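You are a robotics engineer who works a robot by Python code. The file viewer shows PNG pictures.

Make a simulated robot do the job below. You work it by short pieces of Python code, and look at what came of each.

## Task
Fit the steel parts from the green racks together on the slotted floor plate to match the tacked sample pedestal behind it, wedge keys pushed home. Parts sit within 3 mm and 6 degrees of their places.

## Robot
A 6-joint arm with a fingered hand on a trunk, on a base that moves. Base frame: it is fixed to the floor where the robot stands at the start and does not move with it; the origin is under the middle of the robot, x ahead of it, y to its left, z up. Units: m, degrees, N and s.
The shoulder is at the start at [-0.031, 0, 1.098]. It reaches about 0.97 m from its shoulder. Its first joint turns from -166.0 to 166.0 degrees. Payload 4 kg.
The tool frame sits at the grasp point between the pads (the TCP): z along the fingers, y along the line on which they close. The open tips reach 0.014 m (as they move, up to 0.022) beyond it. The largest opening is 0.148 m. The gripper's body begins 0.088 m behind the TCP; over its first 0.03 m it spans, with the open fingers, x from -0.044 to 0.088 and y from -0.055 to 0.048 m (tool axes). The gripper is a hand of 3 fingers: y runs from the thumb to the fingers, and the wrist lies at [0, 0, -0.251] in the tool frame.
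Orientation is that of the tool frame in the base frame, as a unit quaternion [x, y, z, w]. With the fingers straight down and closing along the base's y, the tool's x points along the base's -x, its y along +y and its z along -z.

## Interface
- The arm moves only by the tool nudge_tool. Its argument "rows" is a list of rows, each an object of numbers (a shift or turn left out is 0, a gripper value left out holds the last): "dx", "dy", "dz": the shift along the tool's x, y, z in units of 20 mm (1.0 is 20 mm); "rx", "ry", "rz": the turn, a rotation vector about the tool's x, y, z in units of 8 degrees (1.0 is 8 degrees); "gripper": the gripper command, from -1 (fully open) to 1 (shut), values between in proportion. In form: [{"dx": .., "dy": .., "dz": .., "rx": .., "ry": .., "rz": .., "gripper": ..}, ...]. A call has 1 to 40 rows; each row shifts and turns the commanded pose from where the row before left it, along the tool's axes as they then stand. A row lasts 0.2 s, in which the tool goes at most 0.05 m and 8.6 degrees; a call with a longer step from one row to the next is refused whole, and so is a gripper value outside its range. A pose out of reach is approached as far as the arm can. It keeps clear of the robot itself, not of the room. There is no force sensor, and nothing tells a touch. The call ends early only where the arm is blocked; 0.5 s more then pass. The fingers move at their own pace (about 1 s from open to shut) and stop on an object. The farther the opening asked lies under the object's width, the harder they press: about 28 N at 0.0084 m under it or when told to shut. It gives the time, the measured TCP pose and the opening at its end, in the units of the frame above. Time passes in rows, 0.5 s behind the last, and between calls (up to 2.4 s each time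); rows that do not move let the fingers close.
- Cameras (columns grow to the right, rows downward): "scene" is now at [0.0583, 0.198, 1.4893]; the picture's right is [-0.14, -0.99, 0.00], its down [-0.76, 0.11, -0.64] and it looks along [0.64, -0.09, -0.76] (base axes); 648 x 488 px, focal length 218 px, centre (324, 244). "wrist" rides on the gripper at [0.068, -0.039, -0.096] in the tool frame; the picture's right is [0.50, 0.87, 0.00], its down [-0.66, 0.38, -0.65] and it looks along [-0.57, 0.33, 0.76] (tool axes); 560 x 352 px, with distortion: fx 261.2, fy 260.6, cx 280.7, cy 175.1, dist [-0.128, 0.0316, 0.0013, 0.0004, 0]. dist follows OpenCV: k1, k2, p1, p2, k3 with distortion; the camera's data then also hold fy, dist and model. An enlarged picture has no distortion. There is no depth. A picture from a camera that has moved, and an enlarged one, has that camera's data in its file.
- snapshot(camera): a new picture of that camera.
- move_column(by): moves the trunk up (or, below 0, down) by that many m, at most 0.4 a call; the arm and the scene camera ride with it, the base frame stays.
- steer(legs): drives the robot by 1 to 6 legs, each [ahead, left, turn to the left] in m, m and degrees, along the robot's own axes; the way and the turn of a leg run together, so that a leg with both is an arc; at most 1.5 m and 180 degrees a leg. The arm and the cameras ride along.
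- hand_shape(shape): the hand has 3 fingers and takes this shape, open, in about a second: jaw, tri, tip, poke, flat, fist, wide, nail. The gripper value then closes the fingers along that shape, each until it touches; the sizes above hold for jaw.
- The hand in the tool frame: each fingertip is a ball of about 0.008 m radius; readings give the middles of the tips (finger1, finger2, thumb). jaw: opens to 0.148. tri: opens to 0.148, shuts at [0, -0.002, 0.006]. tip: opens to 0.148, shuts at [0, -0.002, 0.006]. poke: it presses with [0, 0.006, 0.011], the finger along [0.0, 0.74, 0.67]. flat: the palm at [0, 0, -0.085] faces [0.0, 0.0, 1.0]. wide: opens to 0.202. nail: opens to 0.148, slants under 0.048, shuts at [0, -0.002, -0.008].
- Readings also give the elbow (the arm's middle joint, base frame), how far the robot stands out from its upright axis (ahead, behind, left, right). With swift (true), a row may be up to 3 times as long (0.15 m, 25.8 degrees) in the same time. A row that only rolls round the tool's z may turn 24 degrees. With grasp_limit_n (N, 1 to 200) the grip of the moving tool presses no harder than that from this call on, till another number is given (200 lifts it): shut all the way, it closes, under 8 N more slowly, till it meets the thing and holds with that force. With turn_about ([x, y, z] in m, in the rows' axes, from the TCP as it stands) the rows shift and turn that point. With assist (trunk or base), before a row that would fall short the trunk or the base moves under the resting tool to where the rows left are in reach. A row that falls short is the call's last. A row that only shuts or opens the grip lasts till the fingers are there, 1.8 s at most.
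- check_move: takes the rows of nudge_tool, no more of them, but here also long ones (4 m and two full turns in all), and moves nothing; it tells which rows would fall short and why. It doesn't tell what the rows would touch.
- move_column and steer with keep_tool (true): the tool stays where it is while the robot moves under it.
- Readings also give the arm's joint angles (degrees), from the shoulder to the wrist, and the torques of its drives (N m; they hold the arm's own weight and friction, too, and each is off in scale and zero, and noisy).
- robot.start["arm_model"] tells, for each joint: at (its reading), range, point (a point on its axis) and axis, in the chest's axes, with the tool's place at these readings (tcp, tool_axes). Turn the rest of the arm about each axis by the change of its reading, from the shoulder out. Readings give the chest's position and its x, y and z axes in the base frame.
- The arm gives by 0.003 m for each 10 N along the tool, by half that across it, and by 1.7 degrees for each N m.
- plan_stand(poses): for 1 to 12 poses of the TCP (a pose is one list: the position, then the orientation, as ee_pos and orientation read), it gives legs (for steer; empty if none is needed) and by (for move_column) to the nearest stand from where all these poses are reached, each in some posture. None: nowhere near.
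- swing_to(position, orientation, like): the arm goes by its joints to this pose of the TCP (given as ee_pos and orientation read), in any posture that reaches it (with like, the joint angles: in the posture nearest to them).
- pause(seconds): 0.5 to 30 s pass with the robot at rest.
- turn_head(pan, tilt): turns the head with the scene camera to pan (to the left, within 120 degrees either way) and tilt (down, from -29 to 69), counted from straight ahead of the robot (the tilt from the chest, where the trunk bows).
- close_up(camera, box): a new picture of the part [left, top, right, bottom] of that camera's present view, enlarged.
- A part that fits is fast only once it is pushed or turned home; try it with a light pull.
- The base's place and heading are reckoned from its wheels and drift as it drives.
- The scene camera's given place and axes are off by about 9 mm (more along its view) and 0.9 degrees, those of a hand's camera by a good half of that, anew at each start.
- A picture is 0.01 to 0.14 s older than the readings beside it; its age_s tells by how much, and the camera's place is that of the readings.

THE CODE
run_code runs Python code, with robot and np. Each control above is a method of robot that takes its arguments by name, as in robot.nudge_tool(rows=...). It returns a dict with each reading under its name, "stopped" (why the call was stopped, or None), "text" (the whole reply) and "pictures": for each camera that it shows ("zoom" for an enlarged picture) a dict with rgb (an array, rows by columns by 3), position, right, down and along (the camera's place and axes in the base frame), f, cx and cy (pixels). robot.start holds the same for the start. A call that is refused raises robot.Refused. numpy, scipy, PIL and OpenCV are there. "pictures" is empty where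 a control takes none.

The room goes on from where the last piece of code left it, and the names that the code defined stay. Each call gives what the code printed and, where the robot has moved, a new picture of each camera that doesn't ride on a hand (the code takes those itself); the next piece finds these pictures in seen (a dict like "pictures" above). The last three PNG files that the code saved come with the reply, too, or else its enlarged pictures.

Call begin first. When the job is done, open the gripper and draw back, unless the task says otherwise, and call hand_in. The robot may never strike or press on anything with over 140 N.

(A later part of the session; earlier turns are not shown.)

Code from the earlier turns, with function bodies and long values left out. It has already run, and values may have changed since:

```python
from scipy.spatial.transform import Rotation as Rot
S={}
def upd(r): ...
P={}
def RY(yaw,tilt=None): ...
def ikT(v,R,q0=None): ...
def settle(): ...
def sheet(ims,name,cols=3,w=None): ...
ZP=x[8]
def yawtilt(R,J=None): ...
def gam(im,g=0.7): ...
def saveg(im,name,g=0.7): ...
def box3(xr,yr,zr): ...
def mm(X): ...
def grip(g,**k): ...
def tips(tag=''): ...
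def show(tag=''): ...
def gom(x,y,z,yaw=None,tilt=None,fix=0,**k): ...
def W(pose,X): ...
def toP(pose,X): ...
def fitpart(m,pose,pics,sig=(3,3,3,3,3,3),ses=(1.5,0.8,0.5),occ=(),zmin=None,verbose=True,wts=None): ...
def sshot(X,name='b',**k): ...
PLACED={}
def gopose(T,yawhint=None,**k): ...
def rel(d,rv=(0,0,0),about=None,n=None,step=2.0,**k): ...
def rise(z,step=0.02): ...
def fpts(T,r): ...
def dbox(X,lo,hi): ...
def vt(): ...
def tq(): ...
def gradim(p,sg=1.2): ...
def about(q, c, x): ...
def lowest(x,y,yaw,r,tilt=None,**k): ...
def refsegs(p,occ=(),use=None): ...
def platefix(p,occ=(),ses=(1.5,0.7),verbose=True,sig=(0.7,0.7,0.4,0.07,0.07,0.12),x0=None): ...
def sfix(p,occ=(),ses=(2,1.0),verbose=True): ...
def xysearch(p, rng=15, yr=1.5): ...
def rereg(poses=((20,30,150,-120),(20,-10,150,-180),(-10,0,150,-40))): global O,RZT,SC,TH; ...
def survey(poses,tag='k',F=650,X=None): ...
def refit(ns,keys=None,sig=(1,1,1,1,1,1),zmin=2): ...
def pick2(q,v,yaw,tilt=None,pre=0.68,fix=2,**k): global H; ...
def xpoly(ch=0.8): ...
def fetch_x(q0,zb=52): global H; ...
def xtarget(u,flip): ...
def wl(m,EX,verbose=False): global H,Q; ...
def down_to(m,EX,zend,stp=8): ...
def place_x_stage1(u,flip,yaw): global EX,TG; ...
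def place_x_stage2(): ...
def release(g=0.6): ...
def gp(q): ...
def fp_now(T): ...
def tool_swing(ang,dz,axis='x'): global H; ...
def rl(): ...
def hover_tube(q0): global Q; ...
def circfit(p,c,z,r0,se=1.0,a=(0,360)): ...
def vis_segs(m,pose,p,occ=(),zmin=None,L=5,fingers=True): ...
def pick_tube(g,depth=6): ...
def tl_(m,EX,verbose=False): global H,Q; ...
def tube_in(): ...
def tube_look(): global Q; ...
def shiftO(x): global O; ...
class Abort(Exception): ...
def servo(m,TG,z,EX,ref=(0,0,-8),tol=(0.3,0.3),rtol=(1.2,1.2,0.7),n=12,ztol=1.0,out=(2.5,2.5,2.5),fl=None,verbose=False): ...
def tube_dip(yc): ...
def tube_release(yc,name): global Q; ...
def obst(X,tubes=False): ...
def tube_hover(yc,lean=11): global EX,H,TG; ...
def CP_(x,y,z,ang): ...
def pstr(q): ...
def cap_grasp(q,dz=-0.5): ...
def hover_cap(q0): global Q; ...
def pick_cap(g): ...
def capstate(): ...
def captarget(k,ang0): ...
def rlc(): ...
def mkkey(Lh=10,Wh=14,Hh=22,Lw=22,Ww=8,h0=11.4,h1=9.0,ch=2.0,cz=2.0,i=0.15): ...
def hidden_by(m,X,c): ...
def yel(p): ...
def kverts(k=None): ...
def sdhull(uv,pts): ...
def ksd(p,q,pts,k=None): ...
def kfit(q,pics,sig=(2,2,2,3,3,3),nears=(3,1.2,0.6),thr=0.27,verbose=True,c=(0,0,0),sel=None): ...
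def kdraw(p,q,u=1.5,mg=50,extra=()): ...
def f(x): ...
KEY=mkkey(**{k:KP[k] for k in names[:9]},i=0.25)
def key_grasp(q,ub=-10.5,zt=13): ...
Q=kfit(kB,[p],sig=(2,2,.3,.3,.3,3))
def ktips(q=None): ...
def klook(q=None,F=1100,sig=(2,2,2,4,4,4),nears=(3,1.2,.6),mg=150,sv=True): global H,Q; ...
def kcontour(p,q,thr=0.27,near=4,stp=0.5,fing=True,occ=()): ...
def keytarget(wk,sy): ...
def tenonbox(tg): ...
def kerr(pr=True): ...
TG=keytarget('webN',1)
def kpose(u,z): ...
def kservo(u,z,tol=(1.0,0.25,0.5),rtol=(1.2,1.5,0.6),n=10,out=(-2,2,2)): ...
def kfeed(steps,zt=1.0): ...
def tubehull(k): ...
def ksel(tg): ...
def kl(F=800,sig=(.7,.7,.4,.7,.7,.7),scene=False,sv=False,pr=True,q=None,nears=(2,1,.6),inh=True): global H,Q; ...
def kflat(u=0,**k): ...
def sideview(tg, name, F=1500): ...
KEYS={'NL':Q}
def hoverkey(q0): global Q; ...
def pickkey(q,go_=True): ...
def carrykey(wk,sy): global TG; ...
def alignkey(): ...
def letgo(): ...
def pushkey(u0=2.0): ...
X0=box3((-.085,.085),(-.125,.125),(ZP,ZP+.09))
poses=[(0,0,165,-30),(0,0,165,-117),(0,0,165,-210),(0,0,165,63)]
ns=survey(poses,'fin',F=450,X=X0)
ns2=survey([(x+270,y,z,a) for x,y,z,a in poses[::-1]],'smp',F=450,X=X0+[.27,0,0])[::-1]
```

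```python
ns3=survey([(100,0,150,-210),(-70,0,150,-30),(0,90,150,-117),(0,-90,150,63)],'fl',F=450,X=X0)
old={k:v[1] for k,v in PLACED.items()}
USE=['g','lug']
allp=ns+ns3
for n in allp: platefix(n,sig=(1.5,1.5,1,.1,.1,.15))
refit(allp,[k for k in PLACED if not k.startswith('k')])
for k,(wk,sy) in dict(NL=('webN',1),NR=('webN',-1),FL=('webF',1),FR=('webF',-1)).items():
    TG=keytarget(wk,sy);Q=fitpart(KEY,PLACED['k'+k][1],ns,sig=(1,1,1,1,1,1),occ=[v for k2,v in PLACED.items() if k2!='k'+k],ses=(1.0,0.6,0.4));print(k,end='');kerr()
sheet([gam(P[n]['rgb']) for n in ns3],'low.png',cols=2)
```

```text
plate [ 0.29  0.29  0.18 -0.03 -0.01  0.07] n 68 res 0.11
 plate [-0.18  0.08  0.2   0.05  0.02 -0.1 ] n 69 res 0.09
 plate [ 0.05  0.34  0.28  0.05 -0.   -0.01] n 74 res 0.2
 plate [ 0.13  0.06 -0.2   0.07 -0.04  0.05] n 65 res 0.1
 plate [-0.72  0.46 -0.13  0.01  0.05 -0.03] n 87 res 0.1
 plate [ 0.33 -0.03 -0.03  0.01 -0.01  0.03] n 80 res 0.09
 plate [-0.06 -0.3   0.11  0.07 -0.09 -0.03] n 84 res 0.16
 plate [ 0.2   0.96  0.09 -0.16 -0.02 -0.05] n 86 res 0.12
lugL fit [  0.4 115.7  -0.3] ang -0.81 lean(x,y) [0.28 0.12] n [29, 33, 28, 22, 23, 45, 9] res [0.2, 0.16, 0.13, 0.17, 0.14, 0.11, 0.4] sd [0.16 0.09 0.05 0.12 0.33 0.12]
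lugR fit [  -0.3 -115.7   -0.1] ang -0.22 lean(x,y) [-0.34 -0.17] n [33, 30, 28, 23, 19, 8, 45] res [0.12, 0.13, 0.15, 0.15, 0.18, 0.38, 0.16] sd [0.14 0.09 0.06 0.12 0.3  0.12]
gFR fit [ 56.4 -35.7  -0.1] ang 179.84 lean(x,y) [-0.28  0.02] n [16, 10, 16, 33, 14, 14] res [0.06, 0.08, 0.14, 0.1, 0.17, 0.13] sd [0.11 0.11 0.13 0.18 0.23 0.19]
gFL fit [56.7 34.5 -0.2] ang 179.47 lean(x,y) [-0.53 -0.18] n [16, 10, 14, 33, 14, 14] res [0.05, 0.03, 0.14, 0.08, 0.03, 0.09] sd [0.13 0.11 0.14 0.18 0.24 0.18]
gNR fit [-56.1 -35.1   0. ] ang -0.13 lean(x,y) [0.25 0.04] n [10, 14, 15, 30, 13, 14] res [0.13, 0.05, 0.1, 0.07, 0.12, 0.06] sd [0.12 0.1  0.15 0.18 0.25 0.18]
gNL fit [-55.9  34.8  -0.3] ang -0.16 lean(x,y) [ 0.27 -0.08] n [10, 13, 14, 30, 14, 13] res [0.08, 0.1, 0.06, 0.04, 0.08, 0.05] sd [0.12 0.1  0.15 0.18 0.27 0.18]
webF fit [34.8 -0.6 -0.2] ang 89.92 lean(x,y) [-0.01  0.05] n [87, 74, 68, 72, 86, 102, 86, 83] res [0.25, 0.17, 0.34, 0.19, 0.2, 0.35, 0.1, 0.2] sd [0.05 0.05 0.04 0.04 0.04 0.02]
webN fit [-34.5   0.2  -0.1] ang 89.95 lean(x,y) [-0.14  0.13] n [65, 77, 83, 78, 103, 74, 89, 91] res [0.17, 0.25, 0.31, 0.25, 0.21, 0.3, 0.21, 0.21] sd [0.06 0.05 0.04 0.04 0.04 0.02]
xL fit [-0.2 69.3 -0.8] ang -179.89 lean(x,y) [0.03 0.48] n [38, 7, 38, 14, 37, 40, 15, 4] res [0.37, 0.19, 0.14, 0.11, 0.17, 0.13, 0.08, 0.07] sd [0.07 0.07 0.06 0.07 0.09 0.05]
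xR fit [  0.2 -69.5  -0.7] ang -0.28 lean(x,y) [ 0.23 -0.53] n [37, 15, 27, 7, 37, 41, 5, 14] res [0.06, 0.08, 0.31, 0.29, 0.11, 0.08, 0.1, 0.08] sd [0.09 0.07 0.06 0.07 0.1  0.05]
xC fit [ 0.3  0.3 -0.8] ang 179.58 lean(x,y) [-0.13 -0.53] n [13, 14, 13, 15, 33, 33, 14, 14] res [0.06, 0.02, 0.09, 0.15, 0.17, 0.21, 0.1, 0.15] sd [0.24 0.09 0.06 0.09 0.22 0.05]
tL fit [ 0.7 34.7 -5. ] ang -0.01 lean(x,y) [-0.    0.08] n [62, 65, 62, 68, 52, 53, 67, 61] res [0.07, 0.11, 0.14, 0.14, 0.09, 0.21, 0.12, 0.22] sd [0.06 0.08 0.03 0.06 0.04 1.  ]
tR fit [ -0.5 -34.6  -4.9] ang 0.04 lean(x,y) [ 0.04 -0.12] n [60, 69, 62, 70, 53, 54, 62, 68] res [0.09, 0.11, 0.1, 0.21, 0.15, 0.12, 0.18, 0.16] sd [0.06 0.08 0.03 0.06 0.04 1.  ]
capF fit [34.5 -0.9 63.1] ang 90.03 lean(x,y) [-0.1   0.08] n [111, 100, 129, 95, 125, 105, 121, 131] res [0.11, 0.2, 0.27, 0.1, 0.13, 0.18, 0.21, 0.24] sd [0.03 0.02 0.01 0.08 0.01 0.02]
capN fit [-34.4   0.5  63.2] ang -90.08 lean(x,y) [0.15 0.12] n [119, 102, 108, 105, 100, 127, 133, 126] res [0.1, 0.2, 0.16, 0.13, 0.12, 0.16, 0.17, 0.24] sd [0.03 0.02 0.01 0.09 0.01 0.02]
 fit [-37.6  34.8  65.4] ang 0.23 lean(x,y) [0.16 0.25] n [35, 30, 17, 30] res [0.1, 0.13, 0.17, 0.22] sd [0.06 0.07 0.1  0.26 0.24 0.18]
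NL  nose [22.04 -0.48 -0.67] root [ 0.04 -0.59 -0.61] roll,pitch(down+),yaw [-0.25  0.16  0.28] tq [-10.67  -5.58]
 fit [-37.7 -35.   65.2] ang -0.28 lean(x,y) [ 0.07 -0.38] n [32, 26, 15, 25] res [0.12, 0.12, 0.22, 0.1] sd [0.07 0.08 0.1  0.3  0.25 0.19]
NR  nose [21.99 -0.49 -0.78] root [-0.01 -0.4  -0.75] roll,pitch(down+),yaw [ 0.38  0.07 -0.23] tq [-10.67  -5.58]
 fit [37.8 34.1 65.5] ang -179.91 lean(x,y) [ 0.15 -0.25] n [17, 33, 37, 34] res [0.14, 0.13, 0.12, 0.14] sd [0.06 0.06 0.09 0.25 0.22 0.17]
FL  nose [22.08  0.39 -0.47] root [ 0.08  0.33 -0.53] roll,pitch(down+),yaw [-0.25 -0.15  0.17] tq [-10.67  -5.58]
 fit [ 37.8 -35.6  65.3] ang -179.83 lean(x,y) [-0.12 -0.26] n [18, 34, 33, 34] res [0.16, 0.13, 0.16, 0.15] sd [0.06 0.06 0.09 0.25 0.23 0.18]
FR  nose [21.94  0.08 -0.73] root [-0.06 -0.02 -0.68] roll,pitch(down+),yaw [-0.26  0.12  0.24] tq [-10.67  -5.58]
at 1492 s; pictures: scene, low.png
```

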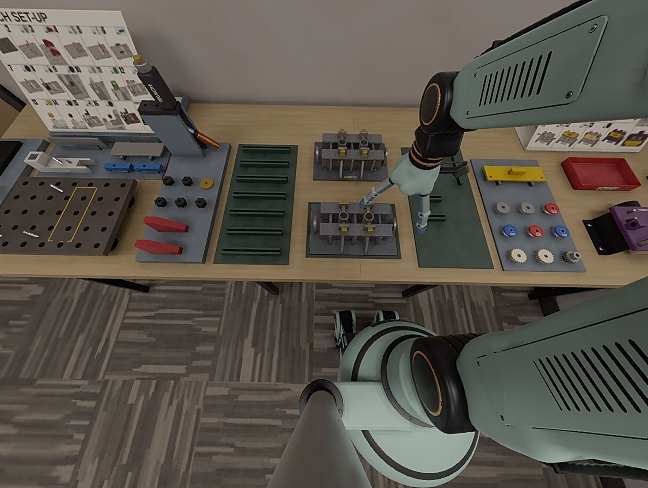

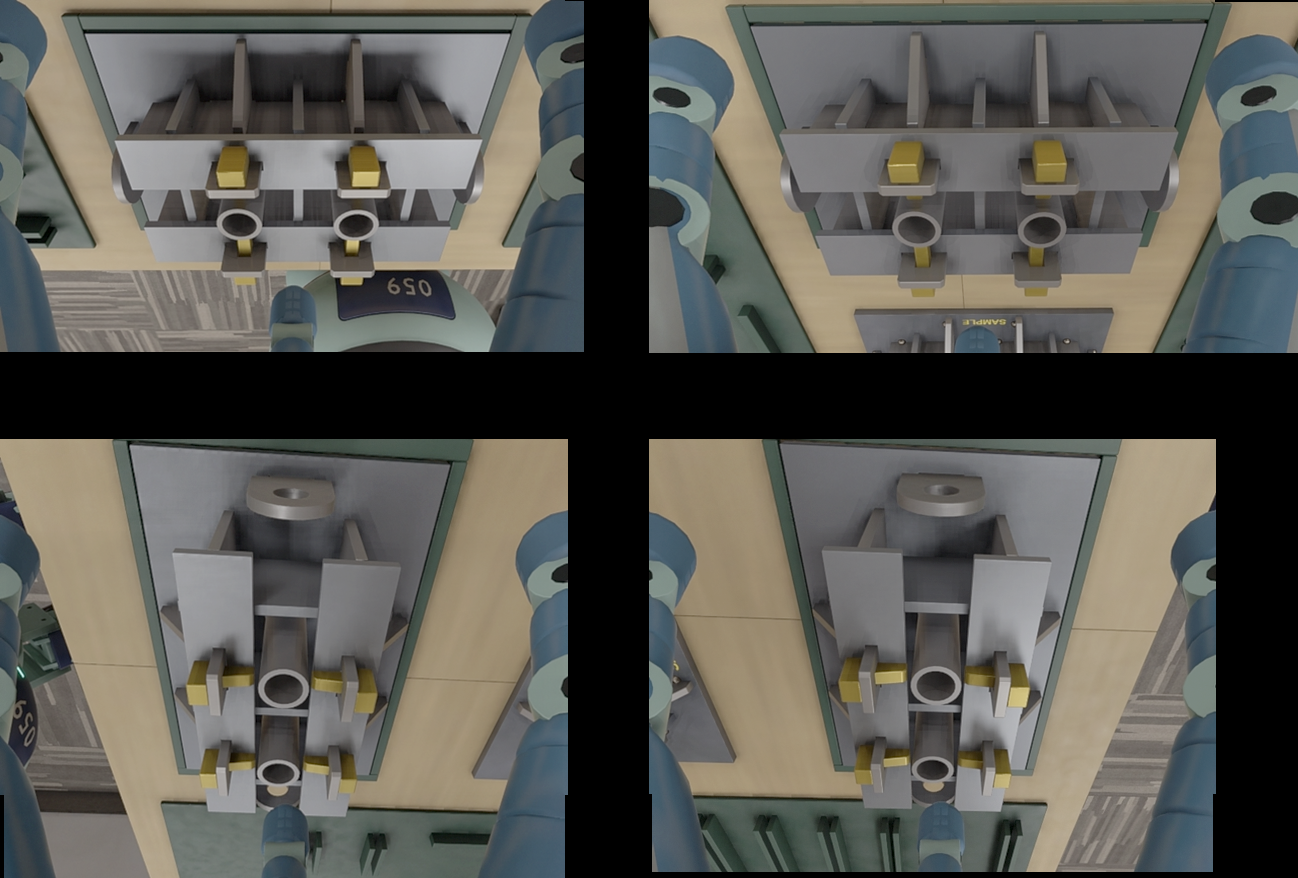

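```python
sp={k:(m,(q[0]+[.27,0,0],q[1])) for k,(m,q) in PLACED.items()}
for n in ns2: P[n].pop('cam',None)
res={}
for k,(m,q) in sp.items():
    try: qq=fitpart(m,q,ns2,sig=(2,2,2,2,2,2),zmin=2,occ=[v for k2,v in sp.items() if k2!=k],ses=(2,1.2,0.7,0.5),verbose=False)
    except Exception as e: print(k,'no fit');continue
    res[k]=np.r_[(qq[0]-q[0])*1000,np.degrees((qq[1]*q[1].inv()).as_rotvec())]
md=np.median(list(res.values()),0);print('common offset',md.round(2))
for k,v in res.items(): print(k,(v-md).round(1))
TG=keytarget('webF',-1)
def pullpose(tilt,ut=-7.5,zt=16):
    R=Rot.from_rotvec(TG[1].apply([0,-np.radians(tilt),0]))*RY(-30.1)
    mid=np.array([np.cos(np.radians(-30))*7.1,np.sin(np.radians(-30))*7.1,5.5])/1000
    return (W(TG,(ut,0,zt))[0]-R.apply(mid),R)
for tilt in(15,25,35):
    T=pullpose(tilt);o=[]
    for r in(20,17,14):
        F=toP(TG,fpts(T,r)/1000+[0,0,ZP]);o.append([round(float(np.min(dbox(F,[0,-14,0],[6,14,24]))),1),round(float(np.min(dbox(F,[-15,-100,-6],[21,100,0]))),1)])
    print(tilt,o,mm(T[0]),yawtilt(T[1]),ikT(*T))
```

```text
common offset [-0.17 -0.57  0.45  0.03  0.04 -0.06]
lugL [ 0.  -0.3 -0.3 -0.4 -0.2  1.5]
lugR [ 0.3 -0.4 -0.4 -0.3  0.5 -0.1]
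gFR [ 0.1  0.5 -0.8  0.3  0.  -0.2]
gFL [-0.2  0.5 -0.4  0.8 -0.1 -0. ]
gNR [ 0.7  0.5  0.4  0.4 -0.5  0.5]
gNL [ 0.5  0.   0.2 -0.2 -0.3  0.2]
webF [ 0.9  0.3  0.1  0.1 -0.6  0. ]
webN [-1.3 -0.4 -0.2  0.1  0.8  0. ]
xL [-0.5 -1.3  0.3 -0.9  0.6  0.8]
xR [-0.6  1.3 -0.1  1.2  0.4  0.1]
xC [-0.2  0.   0.   0.   0.2  0.4]
tL [-0.5 -0.3  0.1 -0.1 -0.  -0.1]
tR [ 0.5 -0.5 -0.1 -0.2 -0.1 -0. ]
capF [ 0.3  1.2  0.7  0.  -0.9 -0.1]
capN [-0.4 -0.8  0.3  0.  -0.4  0. ]
kNL [-0.2 -0.3 -0.2 -0.4  0.3 -0.1]
kNR [-0.2  0.  -0.1 -0.   0.2 -0.4]
kFL [ 0.7 -0.   0.  -0.5  0.1 -0.2]
kFR [0.5 0.3 0.  0.3 0.4 0.2]
15 [[5.6, 16.3], [6.1, 15.9], [7.2, 15.5]] [ 53.5 -35.6  85.5] (np.float64(-30.100000000000005), array([ 0.02, 15.  ,  0.  ])) (array([ -9.9,  20.3,   0. , 106.7,   1.4,  59. , -50.2]), 0.0)
25 [[5.7, 16.8], [6.1, 15.1], [7.4, 13.2]] [ 54.  -35.6  84. ] (np.float64(-30.100000000000012), array([ 0.0333, 25.    ,  0.    ])) (array([ -8.9,  26.7,   0. ,  98.3,   3. ,  70.9, -51.7]), 0.0)
35 [[5.9, 14.4], [6.1, 12.1], [7.3, 10.1]] [ 54.2 -35.6  82.4] (np.float64(-30.100000000000012), array([ 0.0467, 35.    ,  0.    ])) (array([ -8.2,  33.5,   0. ,  89.8,   4.1,  82.5, -52.5]), 0.0)
at 1492 s; pictures: none, as the robot has not moved
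```

```python
USE=['web','x','t','cap'];TG=keytarget('webF',-1)
kFR=PLACED.pop('kFR')
rise(160);grip(0.72);settle();tips()
T=pullpose(20,-8.5,15)
gopose((T[0]+[.02,0,.06],T[1]),-30,step=0.02);gopose((T[0]+[.012,0,.012],T[1]),-30,step=0.008);gopose((T[0]+[.012,0,0],T[1]),-30,step=0.004);settle();show();ktips(TG);t0=tq()
kflat(0)
p=P['a'];f=toP(TG,p['T'][0]+p['T'][1].apply(np.array(S['r']['fingertips'])));print(f.round(1))
mid=(f[0]+f[2])/2;d=np.array([-6.8,0,15.5])-mid;print(d)
rel(TG[1].apply(d),step=1.5);print(tq()-t0);ktips(TG);kflat(0,sv=True)
```

```text
tri w 0.0208 [[15.0, 9.3, 6.5], [-16.0, 9.2, 5.6], [-0.4, -18.8, 6.2]]
 t 1503.1  [ 66.7 -34.7  82.8] yaw -30.35 tilt [ 0.23 20.17] w 0.0208 J [-9.1, 25.3, 0.0, 99.5, 2.4, 66.3, -51.1]
 tips in key (u,n,z) [[-19.0, -16.5, 13.6], [-44.4, -0.8, 5.2], [-18.2, 15.5, 14.1]]
 plate [ 0.46  0.17 -0.07  0.02  0.02 -0.02] n 114 res 0.11
 kfit [ 37.9 -35.6  66. ] ang 179.73 lean(x,y) [0.02 0.11] n [162] res [0.09] sd [0.05 0.05 0.1  0.19 0.1  0.23]
  nose [21.87 -0.08  0.  ] root [-0.13 -0.01 -0.  ] roll,pitch(down+),yaw [ 0.11 -0.02 -0.19] tq [-19.27  -4.93]
[[-19.4 -16.7  13.6]
 [-44.8  -1.    5.1]
 [-18.7  15.4  14. ]]
[12.2687  0.6549  1.6918]
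[ 1.05 -0.15]
 tips in key (u,n,z) [[-7.9, -15.4, 14.2], [-33.3, 0.3, 5.8], [-7.2, 16.6, 14.7]]
 plate [ 0.41 -0.29  0.1  -0.04  0.02 -0.08] n 92 res 0.13
 kfit [ 37.8 -35.6  66. ] ang 179.82 lean(x,y) [-0.05  0.13] n [149] res [0.13] sd [0.06 0.06 0.1  0.19 0.1  0.25]
  nose [21.91 -0.02 -0.07] root [-0.09  0.02 -0.05] roll,pitch(down+),yaw [ 0.13  0.05 -0.1 ] tq [-18.22  -5.08]
at 1505 s; pictures: scene, a.png
```

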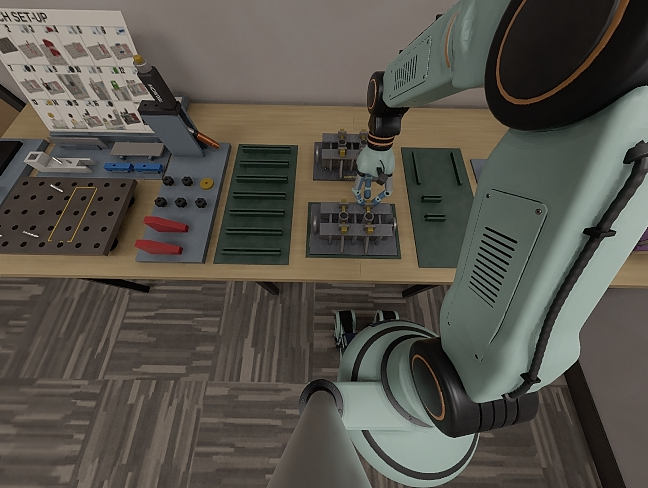

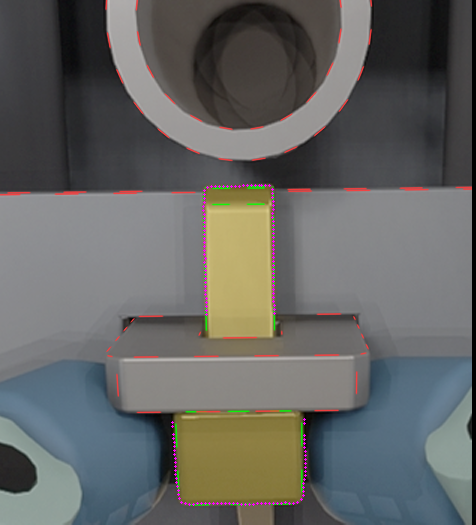

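```python
t0=tq();grip(1.0,grasp_limit_n=5);settle();tips();ktips(TG);kflat(0)
rel(TG[1].apply([-3,0,0]),step=0.7);settle();print(tq()-t0);ktips(TG);kflat(-1,sv=True)
```

```text
tri w 0.0108 [[11.6, 7.4, 4.6], [-2.5, 1.8, 2.3], [-0.2, -15.5, 6.0]]
 tips in key (u,n,z) [[-10.5, -11.3, 15.3], [-20.1, 0.6, 14.2], [-8.7, 14.4, 14.4]]
 plate [ 0.21  0.19  0.12 -0.03  0.03 -0.07] n 97 res 0.12
 kfit [ 39.2 -35.4  65.9] ang 177.40 lean(x,y) [-0.06 -0.03] n [159] res [0.11] sd [0.06 0.06 0.1  0.2  0.1  0.22]
  nose [20.54 -1.19 -0.1 ] root [-1.44 -0.22 -0.08] roll,pitch(down+),yaw [-0.03  0.05 -2.53] tq [-18.78  -5.09]
[-0.41  0.11]
 tips in key (u,n,z) [[-12.4, -11.6, 16.0], [-20.2, 0.5, 14.4], [-10.6, 14.1, 15.1]]
 plate [ 0.57  0.2   0.3  -0.03 -0.   -0.06] n 100 res 0.09
 kfit [ 41.7 -35.7  66. ] ang 177.29 lean(x,y) [-0.    0.06] n [111] res [0.1] sd [0.07 0.06 0.1  0.19 0.1  0.25]
  nose [18.03 -0.87 -0.03] root [-3.94  0.14 -0.02] roll,pitch(down+),yaw [ 0.06  0.   -2.63] tq [-18.63  -4.97]
at 1509 s; pictures: scene, a.png
```

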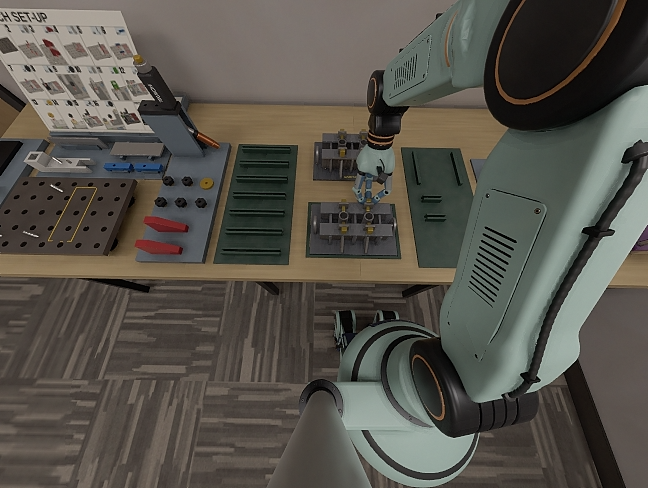

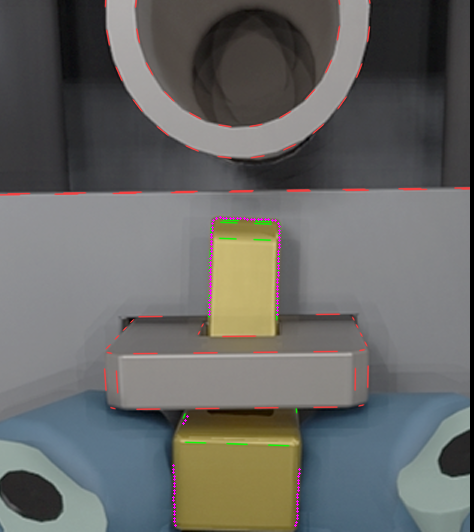

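```python
def unpinch():
    grip(0.72);settle();tips();rel(TG[1].apply([-8,0,0]),step=2);grip(0.38);settle();tips();rel([0,0,25],step=5)
def straddle():
    yaw=np.degrees(np.arctan2(*TG[1].apply([1,0,0])[[1,0]]))-210
    if yaw<-262: yaw+=360
    gom(*mm(W(TG,(-22,0,45))[0]),yaw,step=0.008,astep=4);gom(*mm(W(TG,(-22,0,17.5))[0]),yaw,step=0.006,fix=1);settle();ktips(TG);return yaw
unpinch();yaw=straddle();kflat(-4)
gom(*mm(W(TG,(2.5,0,16.5))[0]),yaw,step=0.003,fix=1);settle();ktips(TG);t0=tq()
grip(0.5);settle();grip(0.6);settle();kflat(-1,pr=False);kerr()
grip(1.0,grasp_limit_n=30);robot.pause(seconds=1.5);settle();tips();ktips(TG);print(tq()-t0);kflat(-1,sv=True)
grip(0.4);settle();tips();kflat(0)
```

```text
tri w 0.0205 [[14.9, 9.6, 5.5], [-15.8, 9.3, 5.4], [0.3, -17.3, 5.5]]
 tri w 0.0457 [[26.3, 15.2, 5.9], [-26.6, 14.6, 6.8], [0.6, -30.8, 6.6]]
 tips in key (u,n,z) [[-6.7, -26.0, 11.5], [-52.0, 1.3, 10.7], [-5.5, 26.6, 10.8]]
 plate [ 0.42  0.1  -0.01 -0.05 -0.01  0.02] n 112 res 0.11
 kfit [ 40.5 -35.6  66. ] ang 176.60 lean(x,y) [-0.01 -0.02] n [142] res [0.04] sd [0.08 0.05 0.09 0.2  0.1  0.19]
  nose [19.22 -1.24 -0.04] root [-2.74  0.03 -0.04] roll,pitch(down+),yaw [-0.02  0.01 -3.32] tq [-15.19  -4.82]
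 tips in key (u,n,z) [[17.7, -26.7, 10.1], [-27.8, 0.2, 9.1], [18.4, 26.0, 9.6]]
  nose [22.1   0.15 -0.02] root [ 0.1   0.21 -0.02] roll,pitch(down+),yaw [ 0.06  0.   -0.14] tq [-13.52  -4.35]
 tri w 0.0198 [[9.6, 2.7, 3.3], [-18.5, 10.2, 4.6], [-0.2, -11.9, 3.7]]
 tips in key (u,n,z) [[9.6, -8.1, 12.1], [-18.4, -0.5, 10.6], [8.5, 9.4, 11.6]]
[-1.5  -1.71]
 plate [-0.16 -0.23  0.4   0.   -0.07  0.09] n 83 res 0.09
 kfit [ 39.9 -35.9  66. ] ang -179.47 lean(x,y) [0.   0.03] n [68] res [0.05] sd [0.13 0.08 0.1  0.2  0.1  0.3 ]
  nose [19.85  0.51 -0.01] root [-2.15  0.28 -0.01] roll,pitch(down+),yaw [ 0.03 -0.    0.61] tq [-15.7   -6.31]
 tri w 0.0453 [[25.6, 14.8, 4.5], [-26.0, 14.9, 5.9], [0.3, -30.2, 5.6]]
 plate [ 0.16  0.07  0.01 -0.02 -0.    0.06] n 121 res 0.12
 kfit [ 37.8 -35.9  66. ] ang 179.92 lean(x,y) [-0.    0.11] n [98] res [0.05] sd [0.13 0.06 0.1  0.19 0.1  0.25]
  nose [21.97  0.29 -0.02] root [-0.03  0.29 -0.02] roll,pitch(down+),yaw [ 0.11  0.   -0.01] tq [-14.11  -4.69]
at 1531 s; pictures: scene, a.png
```

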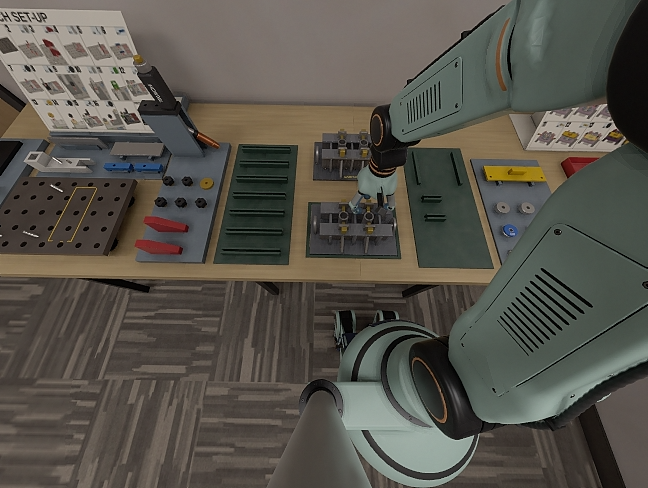

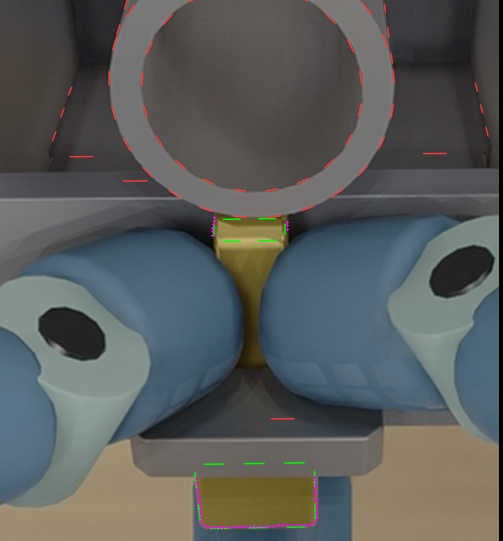

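```python
rel([0,0,25],step=4);rise(135);grip(0.72);settle();tips()
T=pullpose(20,-8.5,15)
gopose((T[0]+[.02,0,.05],T[1]),-30,step=0.015,astep=5);gopose((T[0]+[.012,0,.012],T[1]),-30,step=0.008);gopose((T[0]+[.012,0,0],T[1]),-30,step=0.004);settle();t0=tq()
kflat(0)
p=P['a'];f=toP(TG,p['T'][0]+p['T'][1].apply(np.array(S['r']['fingertips'])))
mid=(f[0]+f[2])/2;d=np.array([-6.8,0,15.5])-mid;print(d)
rel(TG[1].apply(d),step=1.5);print(tq()-t0);ktips(TG)
grip(1.0,grasp_limit_n=5);settle();ktips(TG);kflat(0)
rel(TG[1].apply([-2,0,0]),step=0.7);settle();print(tq()-t0);ktips(TG);kflat(-1,sv=True)
```

```text
tri w 0.0203 [[16.4, 9.6, 5.9], [-14.6, 9.4, 5.2], [-0.2, -18.6, 6.3]]
 plate [ 0.51 -0.41  0.23  0.02  0.01 -0.01] n 109 res 0.14
 kfit [ 38.  -35.8  66. ] ang 179.74 lean(x,y) [0.01 0.11] n [160] res [0.09] sd [0.05 0.05 0.1  0.19 0.1  0.23]
  nose [21.8  0.2 -0. ] root [-0.2   0.28 -0.01] roll,pitch(down+),yaw [ 0.11 -0.01 -0.18] tq [-19.15  -5.07]
[11.4072 -0.0281  0.8492]
[0.95 0.58]
 tips in key (u,n,z) [[-7.1, -15.3, 15.0], [-32.1, -0.4, 7.0], [-6.9, 16.7, 14.9]]
 tips in key (u,n,z) [[-8.1, -14.5, 14.4], [-20.7, 0.6, 11.5], [-8.4, 13.4, 14.4]]
 plate [ 0.34 -0.09 -0.01 -0.09  0.02 -0.11] n 92 res 0.11
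 kfit [ 38.  -35.5  65.9] ang 179.54 lean(x,y) [-0.05  0.12] n [144] res [0.1] sd [0.07 0.05 0.1  0.19 0.1  0.23]
  nose [21.75 -0.26 -0.08] root [-0.25 -0.12 -0.06] roll,pitch(down+),yaw [ 0.12  0.05 -0.38] tq [-18.44  -4.61]
[0.66 0.23]
 tips in key (u,n,z) [[-11.1, -12.0, 14.8], [-19.9, 0.9, 14.7], [-11.0, 13.1, 13.8]]
 plate [ 0.35  0.12 -0.23 -0.09  0.02 -0.05] n 99 res 0.12
 kfit [ 40.4 -35.2  65.9] ang 179.11 lean(x,y) [-0.04  0.08] n [146] res [0.11] sd [0.07 0.06 0.1  0.19 0.1  0.24]
  nose [19.39 -0.65 -0.09] root [-2.61 -0.34 -0.07] roll,pitch(down+),yaw [ 0.07  0.04 -0.81] tq [-18.49  -4.84]
at 1545 s; pictures: scene, a.png
```

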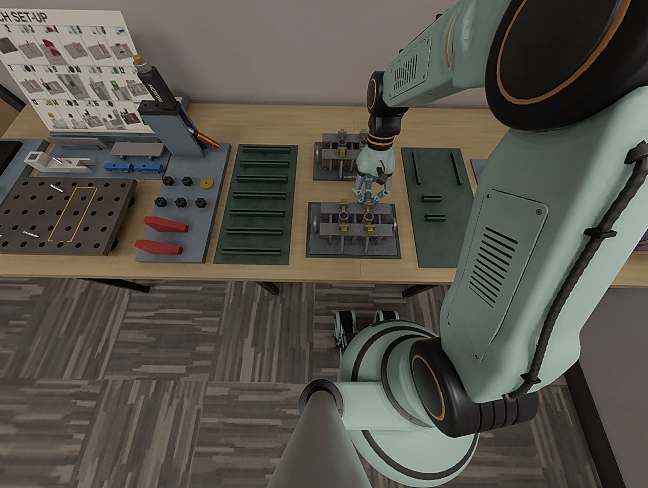

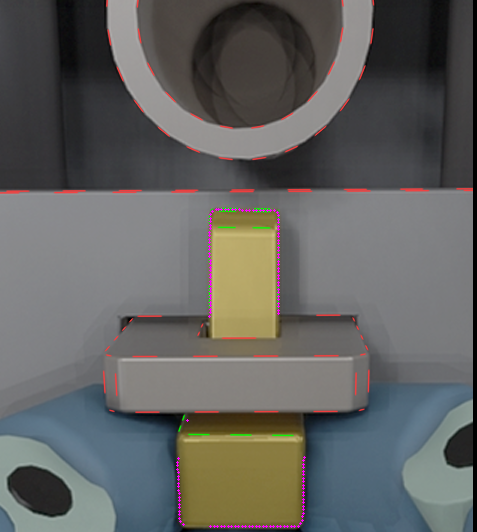

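```python
unpinch();yaw=straddle();kflat(-2.5)
pushkey();PLACED['kFR']=(KEY,Q);p=sideview(TG,'sv')
```

```text
tri w 0.0199 [[16.4, 10.1, 6.4], [-16.2, 8.6, 6.4], [0.6, -18.9, 6.1]]
 tri w 0.0463 [[27.1, 14.9, 6.5], [-26.3, 16.2, 6.3], [-0.7, -31.4, 6.1]]
 tips in key (u,n,z) [[-7.0, -25.6, 11.1], [-54.0, -0.4, 11.6], [-8.3, 28.3, 11.6]]
 plate [-0.03  0.4   0.06 -0.03  0.04  0.01] n 111 res 0.11
 kfit [ 40.  -35.1  66. ] ang 179.70 lean(x,y) [-0.    0.03] n [130] res [0.05] sd [0.1  0.05 0.1  0.2  0.1  0.19]
  nose [19.75 -0.59 -0.01] root [-2.25 -0.51 -0.01] roll,pitch(down+),yaw [ 0.03  0.   -0.22] tq [-15.32  -4.91]
 t 1558.2  [ 36.2 -36.   84.1] yaw -30.17 tilt [-0.08 -0.27] w 0.0463 J [-12.1, 10.2, 0.0, 122.7, -3.2, 38.2, -44.7]
[1.51 0.19]
 tips in key (u,n,z) [[17.5, -26.1, 11.5], [-29.4, -0.4, 11.9], [16.7, 27.9, 12.0]]
 tips in key (u,n,z) [[13.6, -19.1, 11.4], [-20.6, 0.5, 12.1], [13.4, 20.9, 11.8]]
  nose [21.91 -0.53 -0.01] root [-0.09 -0.48 -0.01] roll,pitch(down+),yaw [ 0.03  0.   -0.14] tq [-14.13  -4.78]
 tips in key (u,n,z) [[9.1, -8.6, 15.4], [-17.8, 0.1, 11.3], [9.2, 12.9, 13.8]]
  nose [20.01 -0.41 -0.01] root [-1.99 -0.45 -0.01] roll,pitch(down+),yaw [-0.02 -0.    0.11] tq [-15.42  -5.79]
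 tri w 0.0444 [[25.8, 15.2, 6.2], [-27.4, 14.1, 6.2], [0.1, -29.9, 6.7]]
 plate [-0.09 -0.06  0.36 -0.05  0.02 -0.02] n 121 res 0.11
 kfit [ 37.8 -35.1  66. ] ang 179.91 lean(x,y) [-0.    0.04] n [97] res [0.03] sd [0.13 0.06 0.1  0.19 0.1  0.24]
  nose [21.93 -0.5  -0.01] root [-0.07 -0.49 -0.01] roll,pitch(down+),yaw [ 0.04  0.   -0.01] tq [-14.03  -4.68]
[ 37.9  49.1 232.9]
at 1572 s; pictures: scene, a.png, sv.png
```

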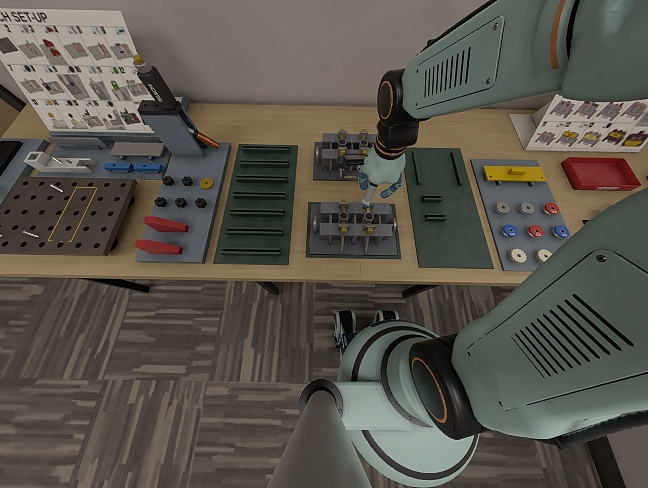

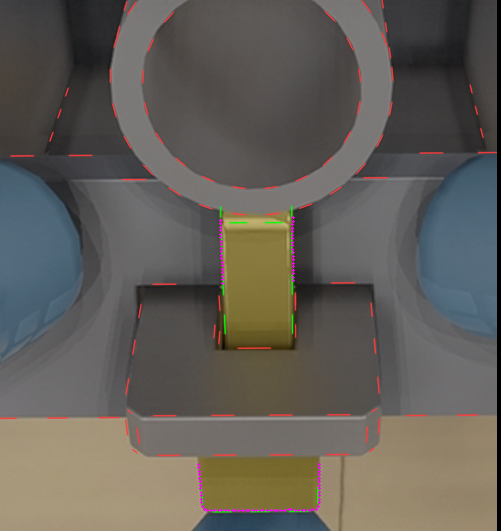

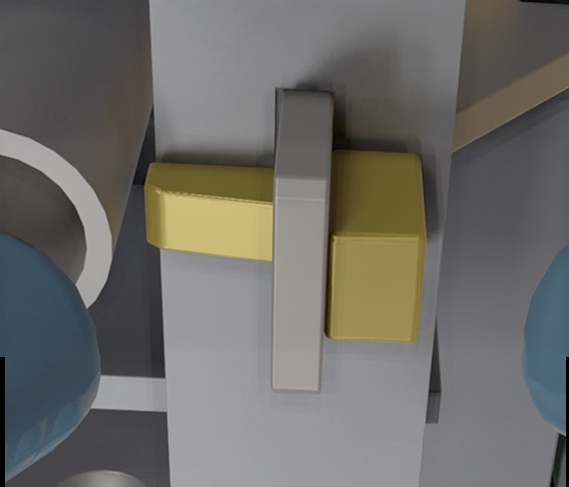

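```python
rise(160);grip(-1,grasp_limit_n=200)
ns=survey([(0,0,165,-117),(0,0,165,-210),(100,0,150,-210),(-70,0,150,-30),(0,0,165,63)],'end',F=450,X=X0)
USE=['g','lug']
for n in ns: platefix(n,sig=(1.5,1.5,1,.1,.1,.15),verbose=False)
refit(ns,[k for k in PLACED if not k.startswith('k')])
for k,(wk,sy) in dict(NL=('webN',1),NR=('webN',-1),FL=('webF',1),FR=('webF',-1)).items():
    TG=keytarget(wk,sy);Q=fitpart(KEY,PLACED['k'+k][1],ns,sig=(1,1,1,1,1,1),occ=[v for k2,v in PLACED.items() if k2!='k'+k],ses=(1.0,0.6,0.4),verbose=False);print(k,end='');kerr()
rise(240);gom(-40,-260,260,-30,step=0.025);upd(robot.pause(seconds=5));show();tips()
b=sshot(box3((-.1,.36),(-.16,.16),(ZP,ZP+.09)),'F1');saveg(b['rgb'],'F1.png')
b=sshot(box3((-.09,.09),(-.14,.14),(ZP,ZP+.09)),'F2');saveg(b['rgb'],'F2.png')
```

```text
lugL fit [  0.6 115.8  -0.4] ang -1.09 lean(x,y) [-0.04  0.01] n [33, 23, 23, 28] res [0.11, 0.13, 0.22, 0.16] sd [0.25 0.14 0.11 0.19 0.49 0.17]
lugR fit [  -0.6 -115.8   -0.2] ang 0.12 lean(x,y) [ 0.08 -0.11] n [29, 28, 22, 21] res [0.16, 0.12, 0.12, 0.18] sd [0.25 0.14 0.11 0.2  0.5  0.17]
gFR fit [ 56.4 -35.6  -0. ] ang 179.94 lean(x,y) [-0.46 -0.05] n [15, 10, 33, 14] res [0.07, 0.03, 0.08, 0.11] sd [0.15 0.12 0.16 0.2  0.32 0.2 ]
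gFL fit [56.6 34.6 -0.1] ang 179.28 lean(x,y) [-0.41 -0.39] n [16, 12, 33, 15] res [0.06, 0.06, 0.11, 0.15] sd [0.16 0.13 0.16 0.2  0.31 0.22]
gNR fit [-56.1 -35.1  -0.1] ang -0.11 lean(x,y) [ 0.35 -0.06] n [14, 29, 14] res [0.04, 0.04, 0.1] sd [0.14 0.11 0.17 0.2  0.38 0.18]
gNL fit [-56.1  34.8  -0.3] ang -0.06 lean(x,y) [0.61 0.02] n [14, 30, 14] res [0.05, 0.04, 0.06] sd [0.14 0.11 0.17 0.19 0.37 0.18]
webF fit [34.9 -0.5 -0.2] ang 89.97 lean(x,y) [-0.03 -0.02] n [72, 67, 88, 99, 74] res [0.15, 0.31, 0.24, 0.3, 0.2] sd [0.07 0.14 0.04 0.09 0.05 0.03]
webN fit [-35.4   0.6  -0.1] ang 89.86 lean(x,y) [ 0.43 -0.08] n [78, 88, 105, 78, 76] res [0.24, 0.26, 0.16, 0.29, 0.19] sd [0.06 0.1  0.04 0.07 0.04 0.03]
xL fit [-0.2 69.5 -0.7] ang -179.90 lean(x,y) [0.07 0.28] n [7, 38, 38, 39, 15] res [0.09, 0.06, 0.13, 0.09, 0.16] sd [0.08 0.07 0.11 0.09 0.1  0.06]
xR fit [ -0.3 -69.5  -0.6] ang -0.72 lean(x,y) [ 0.01 -0.26] n [15, 39, 38, 42, 8] res [0.11, 0.07, 0.08, 0.13, 0.32] sd [0.08 0.07 0.13 0.1  0.11 0.06]
xC fit [ 0.6  0.2 -0.9] ang 179.46 lean(x,y) [-0.31  0.  ] n [14, 11, 33, 33, 14] res [0.04, 0.1, 0.17, 0.16, 0.07] sd [0.34 0.08 0.09 0.09 0.31 0.04]
tL fit [ 0.7 34.7 -5. ] ang -0.01 lean(x,y) [-0.01  0.13] n [66, 62, 52, 53, 70] res [0.09, 0.12, 0.13, 0.13, 0.13] sd [0.07 0.12 0.04 0.08 0.05 1.  ]
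tR fit [ -0.5 -34.6  -4.9] ang 0.05 lean(x,y) [ 0.05 -0.16] n [69, 62, 52, 54, 70] res [0.13, 0.11, 0.15, 0.1, 0.17] sd [0.07 0.1  0.04 0.08 0.05 1.  ]
capF fit [34.5 -0.8 63.1] ang 90.03 lean(x,y) [0.07 0.05] n [99, 131, 125, 105, 100] res [0.18, 0.23, 0.12, 0.19, 0.19] sd [0.05 0.03 0.01 0.1  0.01 0.03]
capN fit [-34.4   0.4  63.1] ang -90.14 lean(x,y) [0.   0.07] n [103, 108, 100, 127, 106] res [0.19, 0.15, 0.08, 0.17, 0.2] sd [0.05 0.03 0.02 0.1  0.02 0.02]
NL  nose [22.26 -0.48 -0.16] root [ 0.26 -0.6  -0.18] roll,pitch(down+),yaw [-0.23 -0.06  0.32] tq [-11.59  -5.37]
NR  nose [22.22 -0.51 -0.62] root [ 0.22 -0.52 -0.47] roll,pitch(down+),yaw [-0.01  0.37  0.03] tq [-11.59  -5.37]
FL  nose [21.97  0.41 -0.19] root [-0.03  0.39 -0.26] roll,pitch(down+),yaw [-0.   -0.18  0.05] tq [-11.59  -5.37]
FR  nose [21.91 -0.33 -0.61] root [-0.09 -0.46 -0.45] roll,pitch(down+),yaw [-0.24  0.42  0.34] tq [-11.59  -5.37]
 t 1600.8  [ -39.6 -258.2  260.8] yaw -30.21 tilt [ 0.03 -0.09] w 0.1477 J [27.7, -11.6, 0.0, 117.4, 4.6, 66.3, -88.4]
 tri w 0.1477 [[71.3, 41.5, 5.8], [-71.0, 41.4, 6.1], [0.1, -82.5, 5.7]]
at 1601 s; pictures: scene, F1.png, F2.png
```

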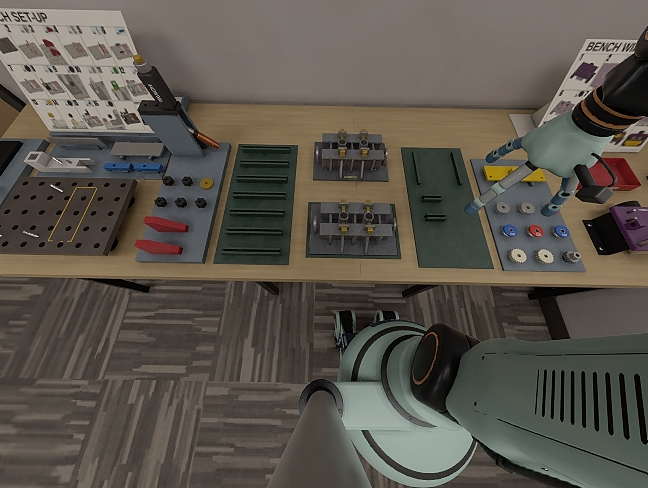

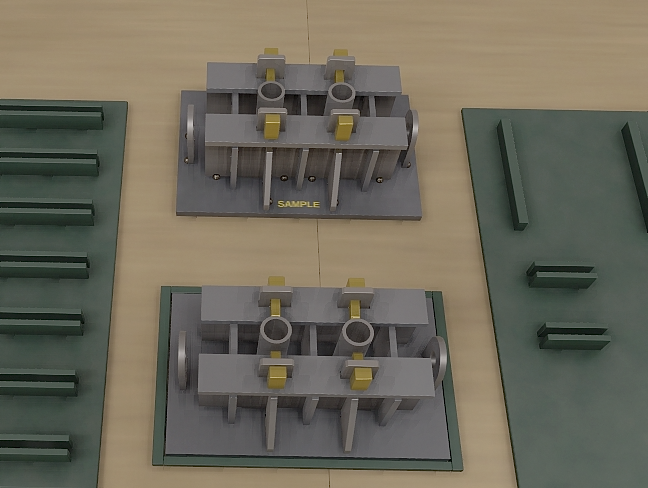

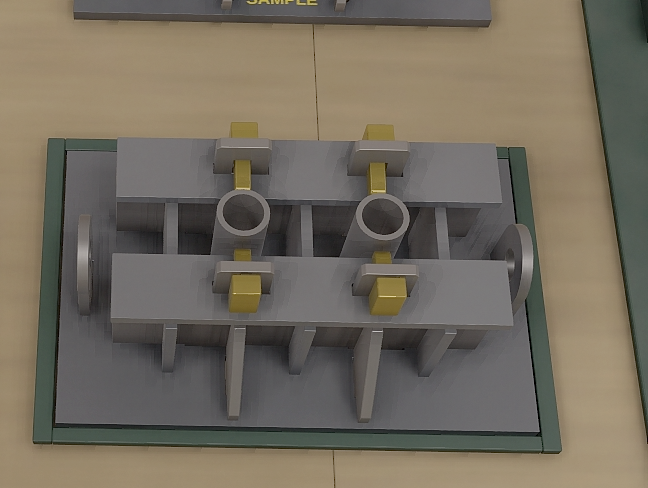

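Request:
hand_in()

```text
Handed in.
```

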